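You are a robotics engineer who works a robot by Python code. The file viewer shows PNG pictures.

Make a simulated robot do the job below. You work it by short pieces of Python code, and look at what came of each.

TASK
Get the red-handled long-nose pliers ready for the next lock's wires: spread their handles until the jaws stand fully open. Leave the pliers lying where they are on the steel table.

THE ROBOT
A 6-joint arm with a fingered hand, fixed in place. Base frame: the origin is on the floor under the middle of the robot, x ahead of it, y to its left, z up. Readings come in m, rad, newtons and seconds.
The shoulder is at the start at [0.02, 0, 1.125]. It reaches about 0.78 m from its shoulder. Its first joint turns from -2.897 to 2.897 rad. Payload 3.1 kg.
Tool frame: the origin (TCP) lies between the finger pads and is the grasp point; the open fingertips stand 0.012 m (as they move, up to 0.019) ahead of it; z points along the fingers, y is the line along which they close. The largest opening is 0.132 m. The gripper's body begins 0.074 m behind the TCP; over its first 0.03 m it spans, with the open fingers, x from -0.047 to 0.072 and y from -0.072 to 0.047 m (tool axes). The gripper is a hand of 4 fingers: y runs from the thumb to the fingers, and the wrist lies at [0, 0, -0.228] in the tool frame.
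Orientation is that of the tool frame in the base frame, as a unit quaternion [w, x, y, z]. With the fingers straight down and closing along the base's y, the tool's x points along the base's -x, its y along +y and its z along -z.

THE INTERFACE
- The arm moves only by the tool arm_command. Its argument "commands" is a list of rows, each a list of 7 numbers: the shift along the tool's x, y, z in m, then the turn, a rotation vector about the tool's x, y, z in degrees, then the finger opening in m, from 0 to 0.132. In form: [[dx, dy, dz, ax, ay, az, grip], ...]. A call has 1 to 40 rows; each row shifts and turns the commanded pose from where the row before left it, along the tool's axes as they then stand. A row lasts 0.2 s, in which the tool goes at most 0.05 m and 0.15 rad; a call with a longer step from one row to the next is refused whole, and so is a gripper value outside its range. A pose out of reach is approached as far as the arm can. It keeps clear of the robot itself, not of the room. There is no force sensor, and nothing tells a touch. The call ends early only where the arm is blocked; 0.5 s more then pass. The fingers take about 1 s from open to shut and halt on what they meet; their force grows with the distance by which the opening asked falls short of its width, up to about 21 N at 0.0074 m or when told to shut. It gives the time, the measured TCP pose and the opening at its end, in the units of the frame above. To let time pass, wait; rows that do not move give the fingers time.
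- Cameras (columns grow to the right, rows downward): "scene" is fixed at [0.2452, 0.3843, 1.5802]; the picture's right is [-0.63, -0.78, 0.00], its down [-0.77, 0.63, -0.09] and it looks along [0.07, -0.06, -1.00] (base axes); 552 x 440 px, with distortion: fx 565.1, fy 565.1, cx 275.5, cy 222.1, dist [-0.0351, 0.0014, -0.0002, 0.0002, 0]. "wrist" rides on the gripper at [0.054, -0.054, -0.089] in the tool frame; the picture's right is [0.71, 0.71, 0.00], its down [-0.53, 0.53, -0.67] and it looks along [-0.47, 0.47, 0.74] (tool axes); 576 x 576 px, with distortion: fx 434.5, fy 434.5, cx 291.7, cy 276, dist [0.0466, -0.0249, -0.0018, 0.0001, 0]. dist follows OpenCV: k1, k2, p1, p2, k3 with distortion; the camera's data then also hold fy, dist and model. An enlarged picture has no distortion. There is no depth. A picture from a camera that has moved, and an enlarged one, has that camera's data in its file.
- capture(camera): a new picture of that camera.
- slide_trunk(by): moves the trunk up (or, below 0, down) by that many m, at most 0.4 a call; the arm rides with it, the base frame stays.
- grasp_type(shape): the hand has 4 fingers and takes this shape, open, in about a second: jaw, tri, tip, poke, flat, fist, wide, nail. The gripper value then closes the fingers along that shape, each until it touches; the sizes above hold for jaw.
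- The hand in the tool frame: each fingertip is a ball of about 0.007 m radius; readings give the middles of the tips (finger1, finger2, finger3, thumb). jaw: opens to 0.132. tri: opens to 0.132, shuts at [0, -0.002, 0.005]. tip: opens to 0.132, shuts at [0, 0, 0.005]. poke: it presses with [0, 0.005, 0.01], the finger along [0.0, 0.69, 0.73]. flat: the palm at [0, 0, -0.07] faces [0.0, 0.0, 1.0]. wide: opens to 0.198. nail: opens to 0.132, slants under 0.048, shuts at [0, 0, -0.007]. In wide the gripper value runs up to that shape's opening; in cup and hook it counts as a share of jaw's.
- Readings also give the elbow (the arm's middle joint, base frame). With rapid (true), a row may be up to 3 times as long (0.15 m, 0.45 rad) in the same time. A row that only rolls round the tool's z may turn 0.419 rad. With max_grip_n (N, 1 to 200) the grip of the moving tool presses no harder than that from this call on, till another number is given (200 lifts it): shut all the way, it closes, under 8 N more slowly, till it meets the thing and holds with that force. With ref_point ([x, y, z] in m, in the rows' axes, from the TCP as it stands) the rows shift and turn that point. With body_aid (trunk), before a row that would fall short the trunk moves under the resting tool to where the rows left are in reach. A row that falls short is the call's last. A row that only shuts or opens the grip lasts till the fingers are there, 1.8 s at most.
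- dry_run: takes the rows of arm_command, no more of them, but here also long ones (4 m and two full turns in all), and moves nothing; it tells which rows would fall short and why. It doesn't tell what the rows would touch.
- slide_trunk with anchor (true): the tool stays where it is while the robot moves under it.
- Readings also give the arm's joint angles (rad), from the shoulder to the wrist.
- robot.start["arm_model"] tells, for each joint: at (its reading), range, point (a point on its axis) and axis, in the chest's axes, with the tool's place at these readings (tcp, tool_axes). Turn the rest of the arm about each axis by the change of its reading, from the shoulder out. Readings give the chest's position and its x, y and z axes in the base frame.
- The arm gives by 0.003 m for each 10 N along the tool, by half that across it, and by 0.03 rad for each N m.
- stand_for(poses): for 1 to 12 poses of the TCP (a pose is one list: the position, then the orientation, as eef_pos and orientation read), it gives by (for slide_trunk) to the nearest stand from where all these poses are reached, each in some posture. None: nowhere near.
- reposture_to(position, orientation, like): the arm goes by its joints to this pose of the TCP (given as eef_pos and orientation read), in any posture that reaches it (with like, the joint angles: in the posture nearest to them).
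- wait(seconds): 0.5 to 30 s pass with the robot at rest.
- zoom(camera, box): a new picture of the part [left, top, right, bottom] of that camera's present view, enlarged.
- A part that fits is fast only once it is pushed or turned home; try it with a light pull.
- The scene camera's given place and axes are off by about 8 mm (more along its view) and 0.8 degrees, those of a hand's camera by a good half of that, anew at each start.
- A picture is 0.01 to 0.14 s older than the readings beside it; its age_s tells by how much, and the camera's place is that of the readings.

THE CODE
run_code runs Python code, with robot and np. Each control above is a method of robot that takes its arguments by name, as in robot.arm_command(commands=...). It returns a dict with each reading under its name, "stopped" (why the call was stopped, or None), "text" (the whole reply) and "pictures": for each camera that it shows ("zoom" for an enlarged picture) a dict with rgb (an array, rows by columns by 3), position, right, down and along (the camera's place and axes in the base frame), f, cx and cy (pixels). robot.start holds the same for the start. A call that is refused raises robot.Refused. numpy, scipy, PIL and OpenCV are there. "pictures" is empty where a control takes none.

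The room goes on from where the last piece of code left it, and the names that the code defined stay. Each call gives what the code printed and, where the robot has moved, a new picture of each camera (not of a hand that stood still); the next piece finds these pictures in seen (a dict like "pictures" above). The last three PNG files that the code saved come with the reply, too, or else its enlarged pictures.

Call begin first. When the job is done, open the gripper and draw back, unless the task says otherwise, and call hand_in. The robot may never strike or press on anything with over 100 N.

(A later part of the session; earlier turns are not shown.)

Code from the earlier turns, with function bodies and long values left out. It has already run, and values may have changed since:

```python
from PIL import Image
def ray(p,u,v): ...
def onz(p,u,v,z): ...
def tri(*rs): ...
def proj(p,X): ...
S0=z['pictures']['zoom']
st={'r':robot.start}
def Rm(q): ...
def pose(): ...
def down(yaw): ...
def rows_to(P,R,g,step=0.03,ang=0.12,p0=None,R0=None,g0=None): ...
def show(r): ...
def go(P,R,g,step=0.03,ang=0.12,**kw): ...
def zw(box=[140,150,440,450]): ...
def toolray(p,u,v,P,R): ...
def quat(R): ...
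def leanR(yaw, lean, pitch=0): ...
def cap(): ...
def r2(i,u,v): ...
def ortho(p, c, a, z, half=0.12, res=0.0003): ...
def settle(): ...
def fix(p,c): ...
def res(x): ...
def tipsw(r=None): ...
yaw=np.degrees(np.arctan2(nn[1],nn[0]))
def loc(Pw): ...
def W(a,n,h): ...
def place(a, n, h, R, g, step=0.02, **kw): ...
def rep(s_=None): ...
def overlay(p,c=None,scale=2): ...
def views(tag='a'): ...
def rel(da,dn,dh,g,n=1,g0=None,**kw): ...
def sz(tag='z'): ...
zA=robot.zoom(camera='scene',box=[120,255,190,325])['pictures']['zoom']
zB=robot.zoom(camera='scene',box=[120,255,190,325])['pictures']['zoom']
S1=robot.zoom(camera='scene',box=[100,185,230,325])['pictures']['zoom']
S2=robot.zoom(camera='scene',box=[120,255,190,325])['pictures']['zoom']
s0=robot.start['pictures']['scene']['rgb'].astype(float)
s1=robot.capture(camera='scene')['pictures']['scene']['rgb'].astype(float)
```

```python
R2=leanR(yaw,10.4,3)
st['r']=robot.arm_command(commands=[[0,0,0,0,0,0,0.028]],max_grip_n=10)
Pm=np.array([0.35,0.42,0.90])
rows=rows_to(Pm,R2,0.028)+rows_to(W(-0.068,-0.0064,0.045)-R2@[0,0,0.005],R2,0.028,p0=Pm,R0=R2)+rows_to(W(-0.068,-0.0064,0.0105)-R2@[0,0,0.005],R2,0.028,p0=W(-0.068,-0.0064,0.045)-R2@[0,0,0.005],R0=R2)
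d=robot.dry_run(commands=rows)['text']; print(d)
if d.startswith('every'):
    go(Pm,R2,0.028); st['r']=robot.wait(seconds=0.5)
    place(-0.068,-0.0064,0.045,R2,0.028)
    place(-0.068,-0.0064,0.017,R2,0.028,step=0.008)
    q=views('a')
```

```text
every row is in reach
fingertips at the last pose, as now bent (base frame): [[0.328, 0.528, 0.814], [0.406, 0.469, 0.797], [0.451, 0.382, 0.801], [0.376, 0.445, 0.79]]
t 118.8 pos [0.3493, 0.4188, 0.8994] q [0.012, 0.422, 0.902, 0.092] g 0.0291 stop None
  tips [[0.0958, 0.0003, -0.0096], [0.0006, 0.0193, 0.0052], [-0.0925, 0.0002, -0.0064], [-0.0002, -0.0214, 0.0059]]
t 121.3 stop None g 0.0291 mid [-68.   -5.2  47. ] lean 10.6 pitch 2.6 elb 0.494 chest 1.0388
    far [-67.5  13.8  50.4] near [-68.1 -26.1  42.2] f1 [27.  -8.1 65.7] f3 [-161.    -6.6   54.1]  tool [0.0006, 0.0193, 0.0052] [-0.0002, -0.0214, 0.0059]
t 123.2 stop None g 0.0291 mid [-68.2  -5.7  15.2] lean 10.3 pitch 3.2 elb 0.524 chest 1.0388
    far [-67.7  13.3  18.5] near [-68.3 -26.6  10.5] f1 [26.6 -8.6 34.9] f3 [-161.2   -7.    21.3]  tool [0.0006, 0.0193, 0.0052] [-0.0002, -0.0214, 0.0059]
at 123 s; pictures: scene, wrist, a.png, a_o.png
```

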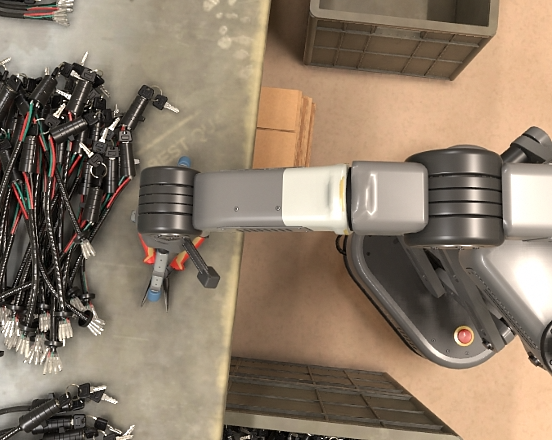

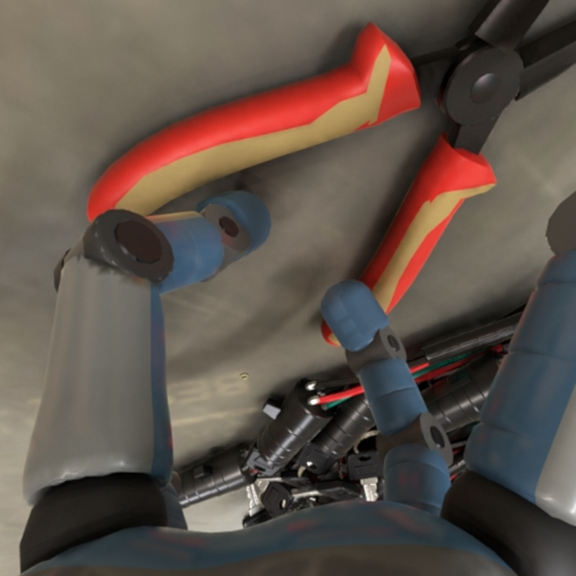

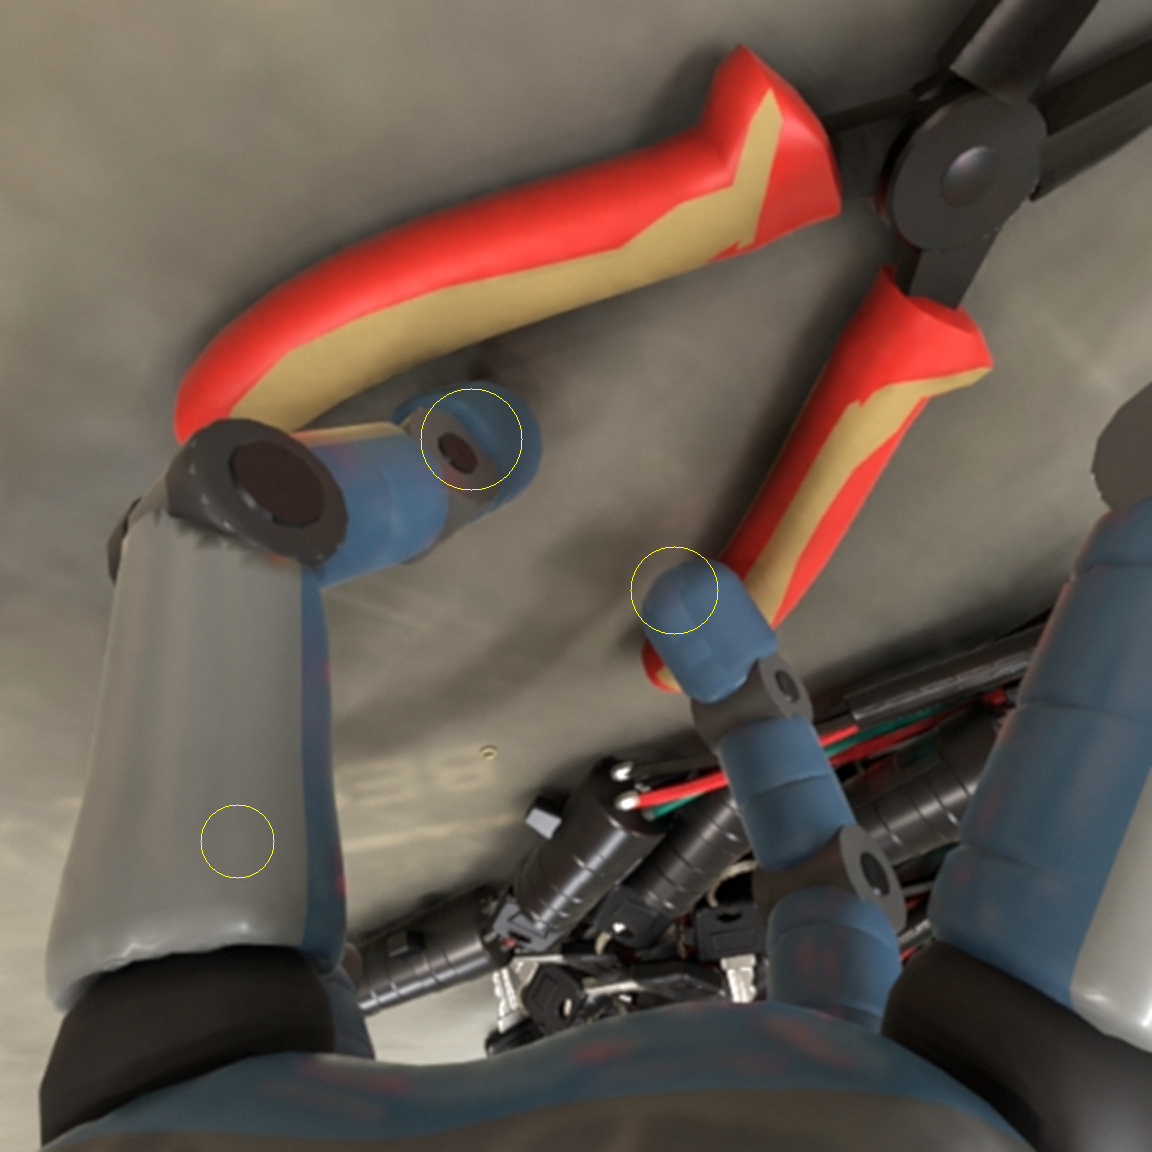

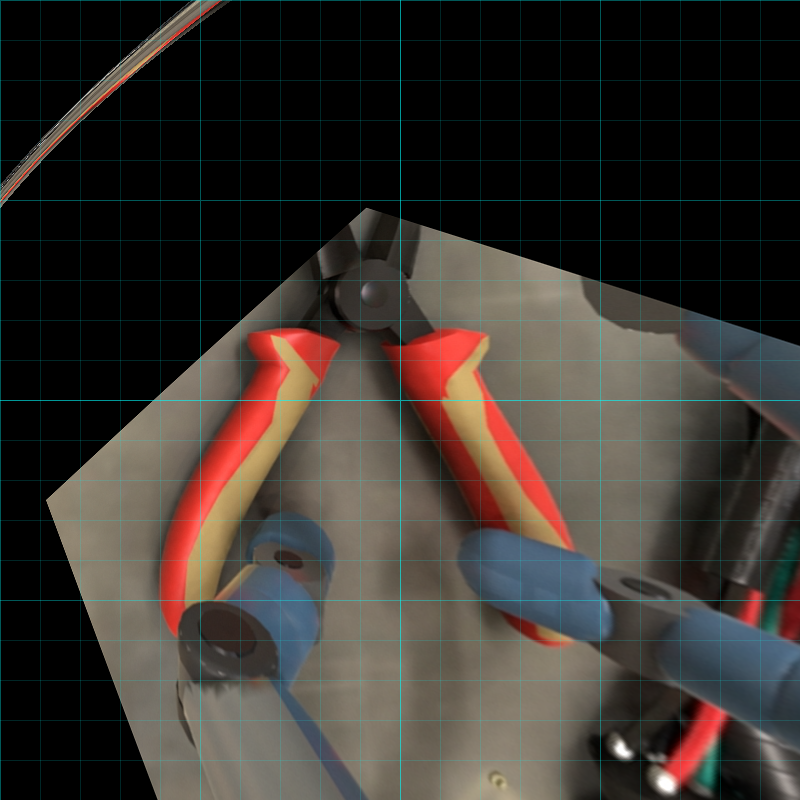

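```python
rel(0,0.0005,-0.005,0.028,2)
Z=[]
for g in [0.036,0.042,0.047,0.052]:
    st['r']=robot.arm_command(commands=[[0,0,0,0,0,0,g]]); st['r']=robot.wait(seconds=0.7); print(g,end=' '); rep()
    Z.append(robot.zoom(camera='scene',box=[120,255,190,325])['pictures']['zoom']['rgb'])
Image.fromarray(np.vstack([np.hstack(Z[:2]),np.hstack(Z[2:])])).save('z.png')
q=views('a')
```

```text
t 124.6 stop None g 0.0291 mid [-67.4  -5.2   9.9] lean 10.3 pitch 3.2 elb 0.506 chest 1.0388
    far [-66.9  13.8  13.2] near [-67.5 -26.1   5.2] f1 [27.4 -8.1 29.6] f3 [-160.4   -6.4   16. ]  tool [0.0006, 0.0193, 0.0052] [-0.0002, -0.0214, 0.0059]
0.036 t 125.9 stop None g 0.0365 mid [-67.3  -5.3   9.8] lean 10.3 pitch 3.2 elb 0.506 chest 1.0388
    far [-67.   18.8  14.3] near [-67.5 -30.    5.5] f1 [27.5 -8.2 29.5] f3 [-160.3   -6.5   15.9]  tool [0.0004, 0.0245, 0.0049] [-0.0002, -0.0251, 0.0048]
0.042 t 127.2 stop None g 0.0427 mid [-67.3  -6.1   9.9] lean 10.3 pitch 3.2 elb 0.504 chest 1.0388
    far [-67.4  21.4  15.7] near [-66.8 -34.2   4.9] f1 [27.5 -9.  29.6] f3 [-160.3   -7.4   16. ]  tool [0.0, 0.0281, 0.0042] [0.0004, -0.0285, 0.0049]
0.047 t 128.8 stop None g 0.0464 mid [-68.8  -5.9  11. ] lean 10.4 pitch 3.4 elb 0.506 chest 1.0388
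    far [-69.3  22.7  16. ] near [-68.5 -35.9   4.9] f1 [25.9 -8.9 31. ] f3 [-161.8   -7.2   16.7]  tool [-0.0004, 0.0291, 0.0052] [0.0002, -0.0306, 0.0056]
0.052 t 130.4 stop None g 0.0513 mid [-69.   -5.7  11. ] lean 10.4 pitch 3.4 elb 0.506 chest 1.0388
    far [-68.4  24.2  17.9] near [-68.6 -35.7   4.9] f1 [25.8 -8.7 31. ] f3 [-162.    -7.    16.7]  tool [0.0008, 0.0307, 0.0037] [0.0002, -0.0306, 0.0056]
at 130 s; pictures: scene, wrist, z.png, a.png, a_o.png
```

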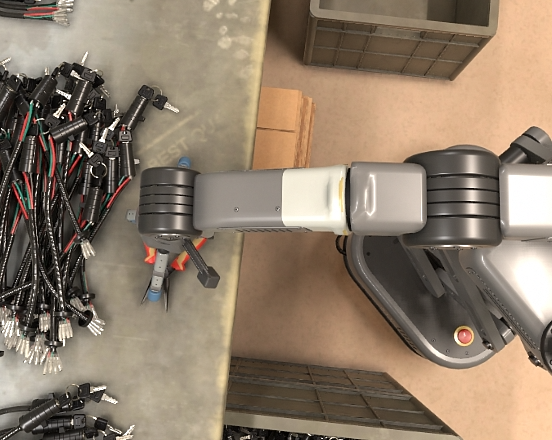

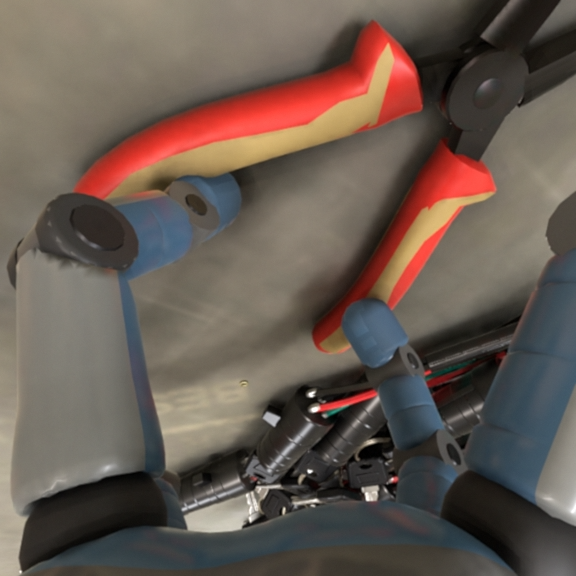

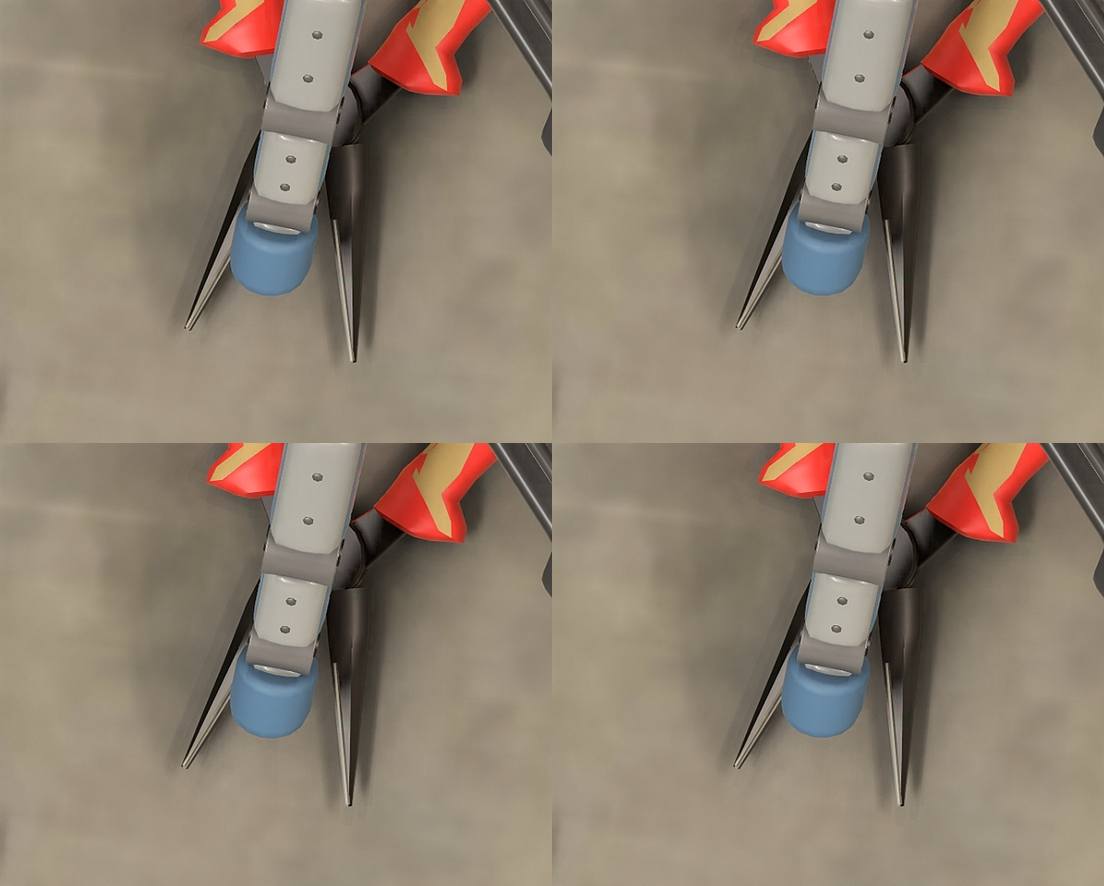

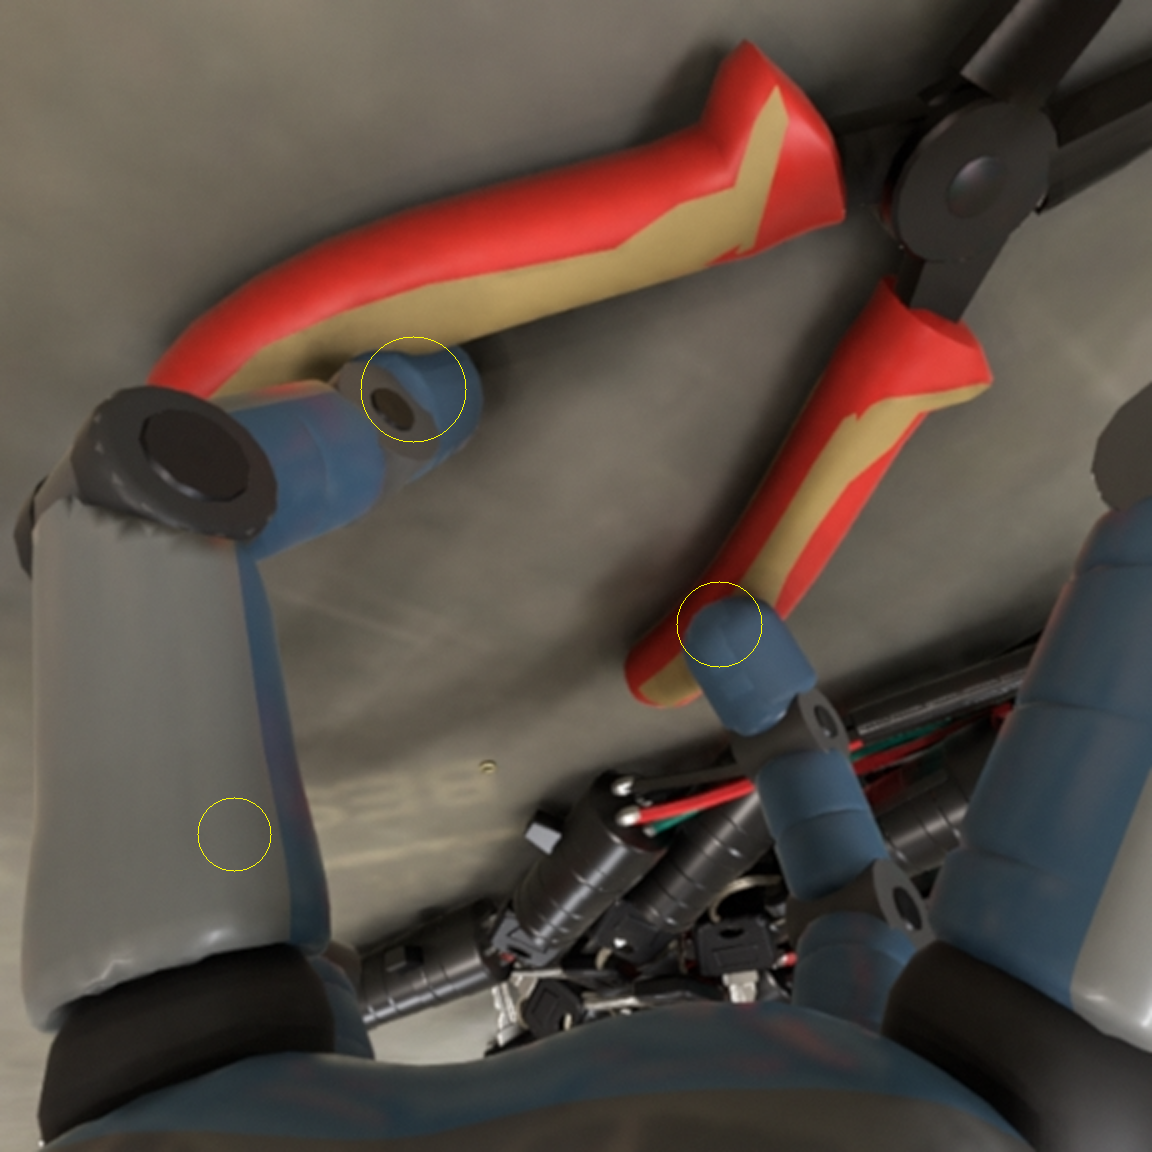

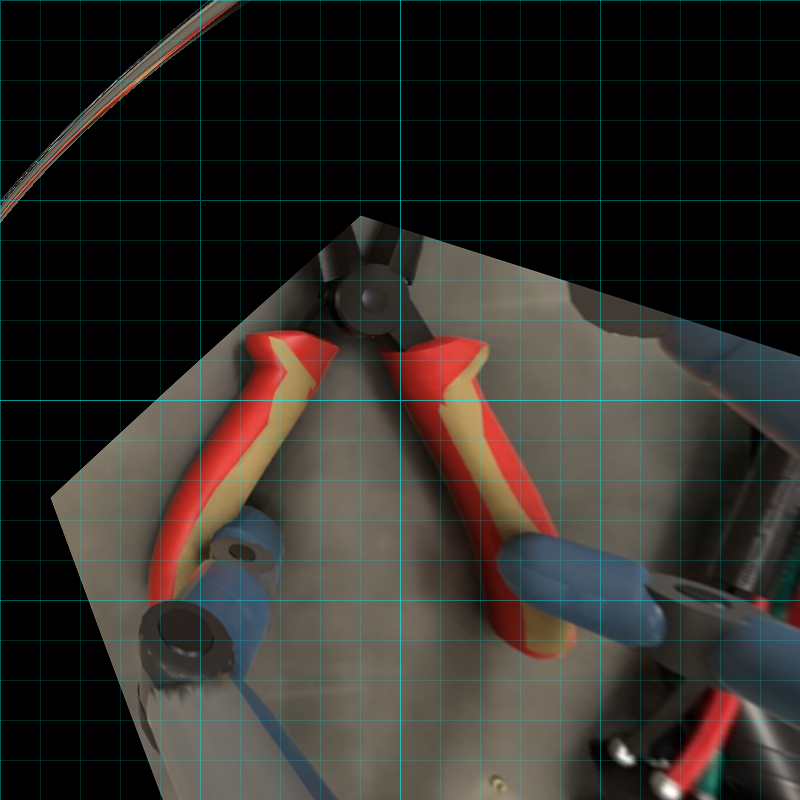

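```python
for g in [0.042,0.032,0.023]:
    st['r']=robot.arm_command(commands=[[0,0,0,0,0,0,g]])
st['r']=robot.wait(seconds=0.5); rep()
rel(0.012,-0.001,0.0005,0.023,3)
Z=[]
for g in [0.028,0.033,0.038,0.042]:
    st['r']=robot.arm_command(commands=[[0,0,0,0,0,0,g]]); st['r']=robot.wait(seconds=0.7); print(g,end=' '); rep()
    Z.append(robot.zoom(camera='scene',box=[120,255,190,325])['pictures']['zoom']['rgb'])
Image.fromarray(np.vstack([np.hstack(Z[:2]),np.hstack(Z[2:])])).save('z.png')
q=views('a')
```

```text
t 134.2 stop None g 0.024 mid [-67.1  -5.9  12. ] lean 10.3 pitch 3.2 elb 0.506 chest 1.0388
    far [-66.8  11.9  15.3] near [-66.4 -23.5   8.4] f1 [27.9 -8.9 32.5] f3 [-160.    -6.7   17.7]  tool [0.0003, 0.0181, 0.0049] [0.0006, -0.0179, 0.0054]
t 135.7 stop None g 0.024 mid [-55.8  -7.5  10.4] lean 10.3 pitch 3.2 elb 0.473 chest 1.0388
    far [-55.6  10.3  13.7] near [-55.1 -25.1   6.8] f1 [ 39.2 -10.5  30.9] f3 [-148.7   -8.3   16.1]  tool [0.0003, 0.0181, 0.0049] [0.0006, -0.0179, 0.0054]
0.028 t 137.0 stop None g 0.0293 mid [-55.8  -7.5  10.3] lean 10.3 pitch 3.2 elb 0.473 chest 1.0388
    far [-56.   12.9  14. ] near [-56.  -26.9   7.3] f1 [ 39.2 -10.5  30.8] f3 [-148.7   -8.3   16. ]  tool [-0.0001, 0.0208, 0.005] [-0.0003, -0.0196, 0.0045]
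0.033 t 138.2 stop None g 0.0337 mid [-55.8  -7.5  10.3] lean 10.3 pitch 3.2 elb 0.473 chest 1.0388
    far [-56.3  15.3  14.8] near [-55.  -30.5   6.8] f1 [ 39.2 -10.5  30.8] f3 [-148.7   -8.3   16. ]  tool [-0.0004, 0.0233, 0.0046] [0.0007, -0.0232, 0.0044]
0.038 t 139.6 stop None g 0.0388 mid [-56.   -7.4  10.8] lean 10.4 pitch 3.4 elb 0.473 chest 1.0388
    far [-56.   16.1  15.4] near [-55.6 -32.5   7.9] f1 [ 39.  -10.5  31.7] f3 [-148.9   -8.2   16.1]  tool [0.0001, 0.024, 0.0047] [0.0004, -0.0252, 0.0033]
0.042 t 141.0 stop None g 0.0406 mid [-56.6  -5.4  13.7] lean 10.4 pitch 3.4 elb 0.473 chest 1.0388
    far [-56.6  20.   18.7] near [-57.3 -32.5   9.1] f1 [38.3 -8.4 34.6] f3 [-149.6   -6.2   19. ]  tool [0.0001, 0.0259, 0.0047] [-0.0008, -0.0275, 0.0046]
at 141 s; pictures: scene, wrist, z.png, a.png, a_o.png
```

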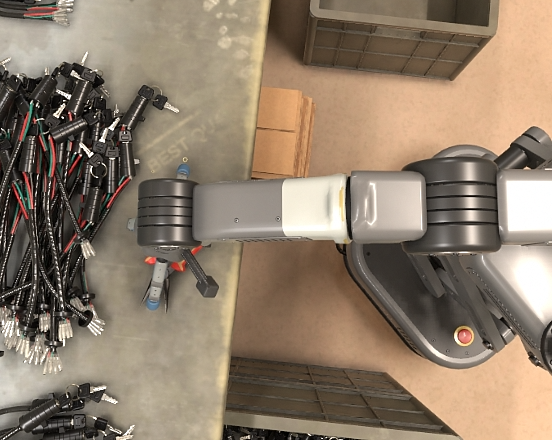

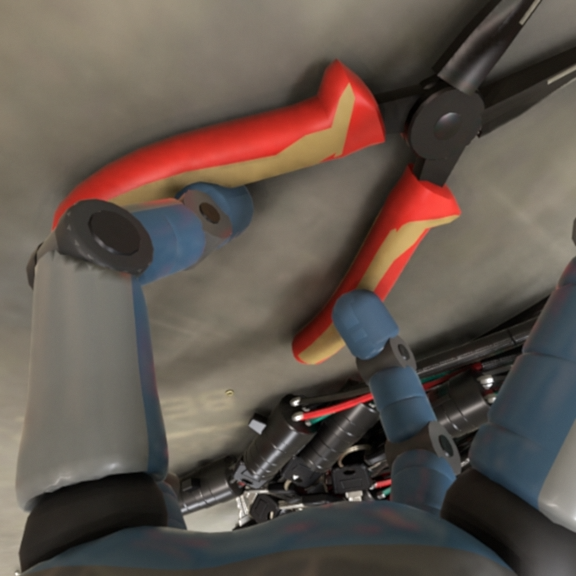

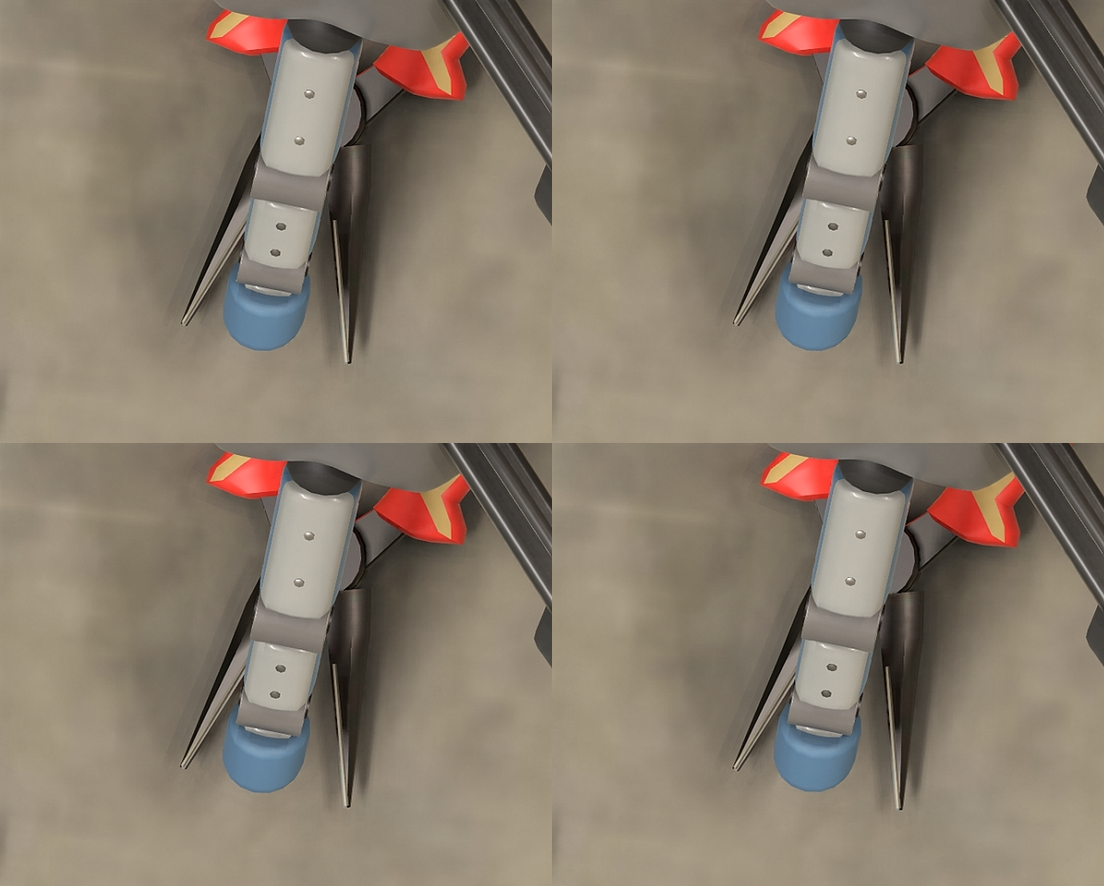

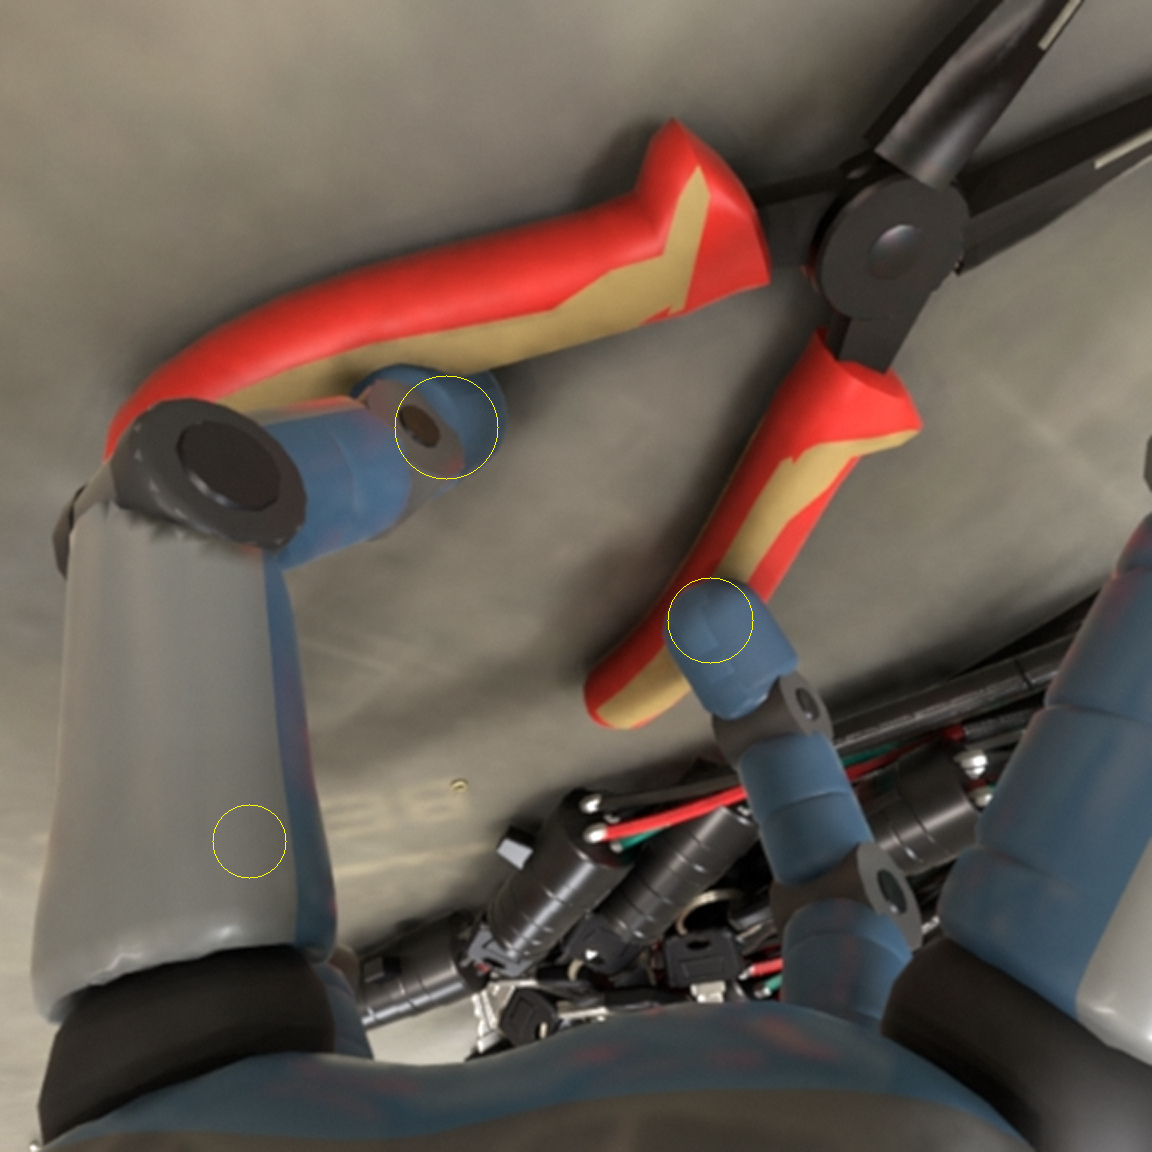

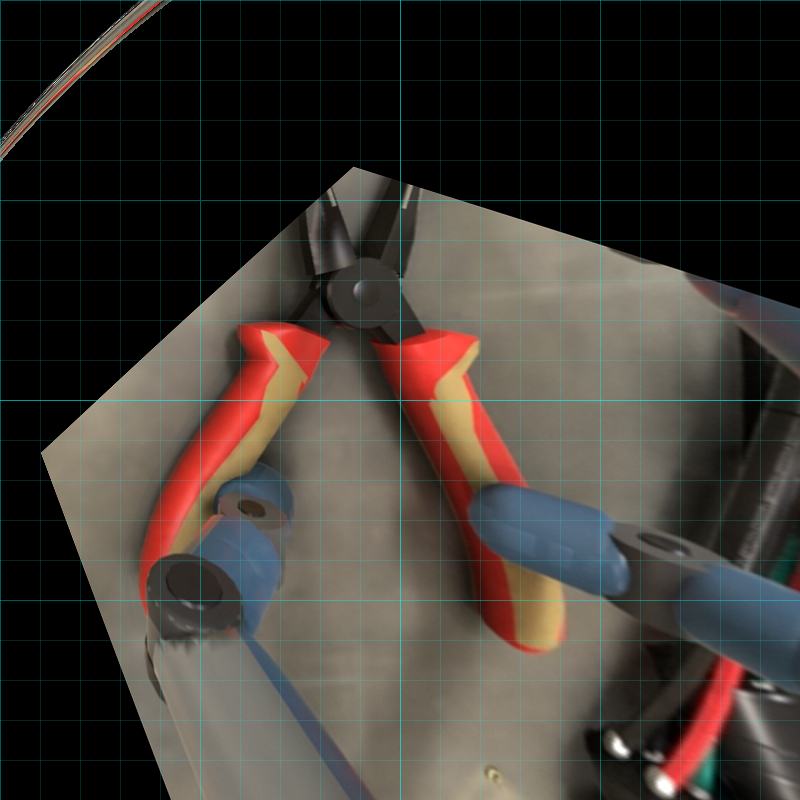

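```python
for g in [0.035,0.028,0.020]:
    st['r']=robot.arm_command(commands=[[0,0,0,0,0,0,g]])
st['r']=robot.wait(seconds=0.5); rep()
rel(0,0,0.02,0.020,4)
rel(0,-0.005,0.04,0.020,3)
go([0.33,0.40,0.92],leanR(50,5),0.020)
go([0.256,0.236,0.952],down(90),0.132,max_grip_n=200)
st['r']=robot.wait(seconds=3)
S1=robot.zoom(camera='scene',box=[100,185,230,325])['pictures']['zoom']
S3=robot.zoom(camera='scene',box=[120,255,190,325])['pictures']['zoom']
Image.fromarray(np.hstack([S0['rgb'],S1['rgb']])).save('cmp.png')
Image.fromarray(np.hstack([S2['rgb'],S3['rgb']])).save('jaws.png')
s1=robot.capture(camera='scene')['pictures']['scene']['rgb'].astype(float)
Image.fromarray(np.clip(np.abs(s1-s0)*3,0,255).astype(np.uint8)).save('diff.png')
```

```text
t 144.3 stop None g 0.0203 mid [-55.9  -6.3  11. ] lean 10.3 pitch 3.2 elb 0.473 chest 1.0388
    far [-56.8  10.   13.6] near [-55.8 -23.    8.3] f1 [38.2 -9.3 28.9] f3 [-152.6   -7.9   18.9]  tool [-0.0009, 0.0165, 0.0053] [0.0, -0.0169, 0.0047]
t 146.0 stop None g 0.0203 mid [-54.6  -6.9  31.5] lean 10.3 pitch 3.2 elb 0.476 chest 1.0388
    far [-55.6   9.4  34.1] near [-54.6 -23.5  28.8] f1 [39.4 -9.8 49.4] f3 [-151.3   -8.5   39.4]  tool [-0.0009, 0.0165, 0.0053] [0.0, -0.0169, 0.0047]
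t 147.5 stop None g 0.0203 mid [-55.4 -10.7  70.7] lean 10.3 pitch 3.2 elb 0.552 chest 1.0388
    far [-56.3   5.6  73.3] near [-55.3 -27.4  68. ] f1 [ 38.7 -13.7  88.6] f3 [-152.1  -12.3   78.6]  tool [-0.0009, 0.0165, 0.0053] [0.0, -0.0169, 0.0047]
t 148.8 pos [0.3281, 0.3993, 0.9216] q [0.015, 0.341, 0.939, 0.044] g 0.0203 stop None
  tips [[0.0949, -0.0001, -0.0079], [-0.0009, 0.0165, 0.0053], [-0.0961, 0.0002, -0.0085], [0.0, -0.0169, 0.0047]]
t 150.6 pos [0.2563, 0.2375, 0.9528] q [-0.001, 0.0, 1.0, -0.003] g 0.1304 stop None
  tips [[0.0949, -0.0001, -0.0079], [-0.0001, 0.0739, 0.0051], [-0.0961, 0.0002, -0.0085], [-0.0008, -0.0714, 0.0055]]
at 154 s; pictures: scene, wrist, cmp.png, jaws.png, diff.png
```

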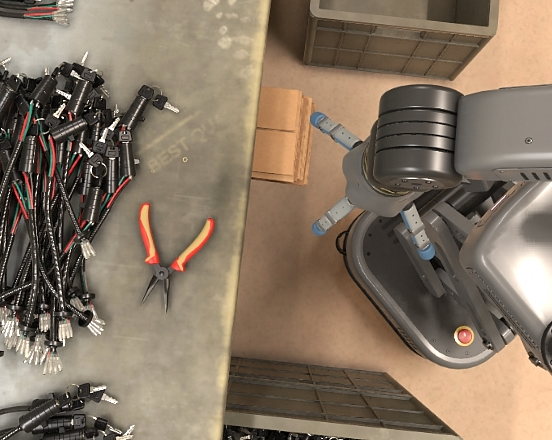

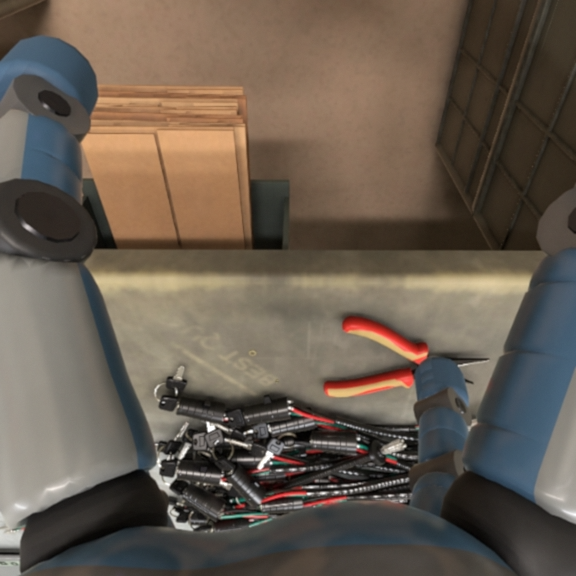

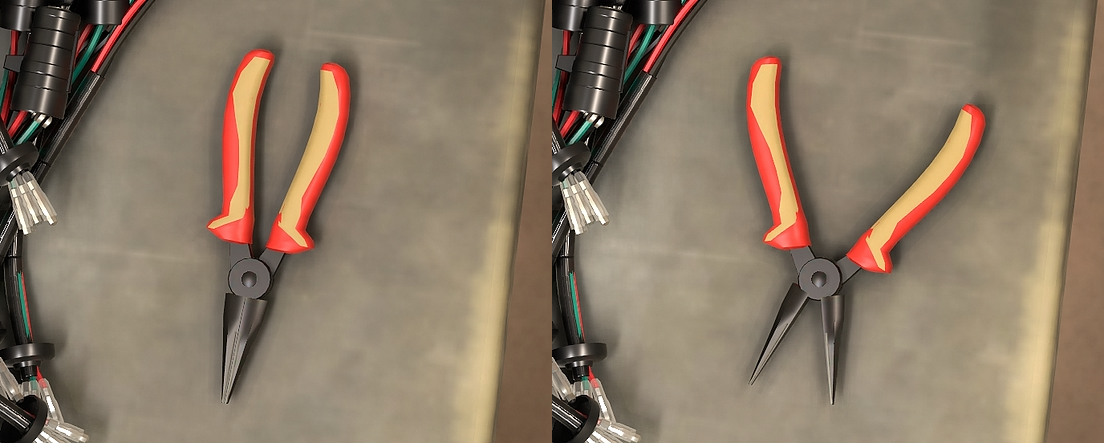

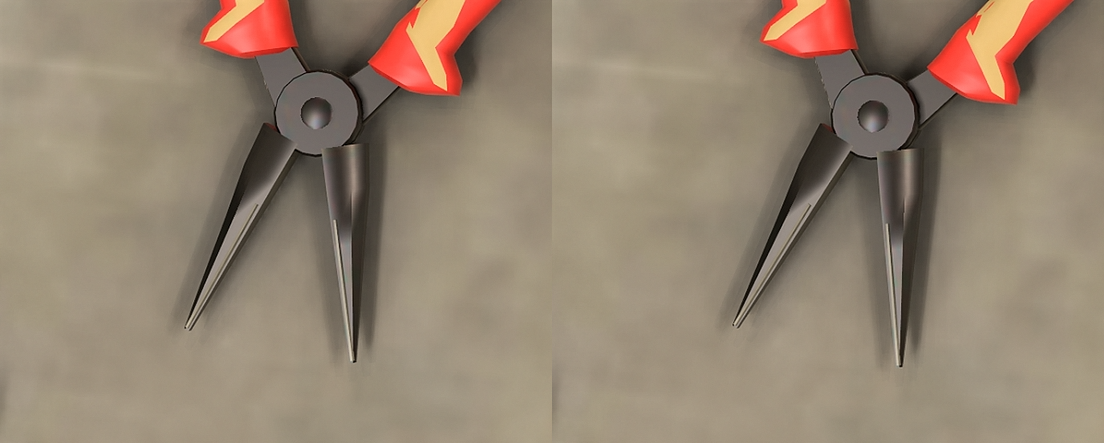

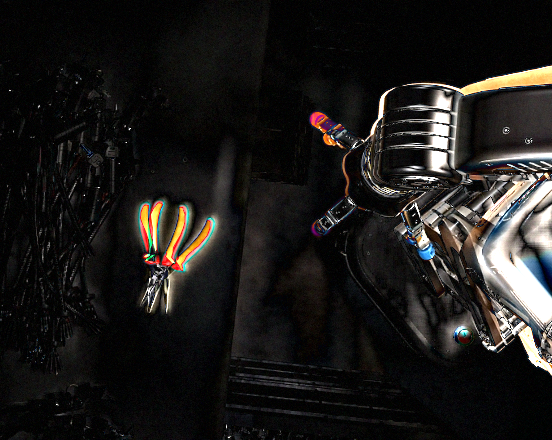

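Request:
hand_in()

```text
Handed in.
```

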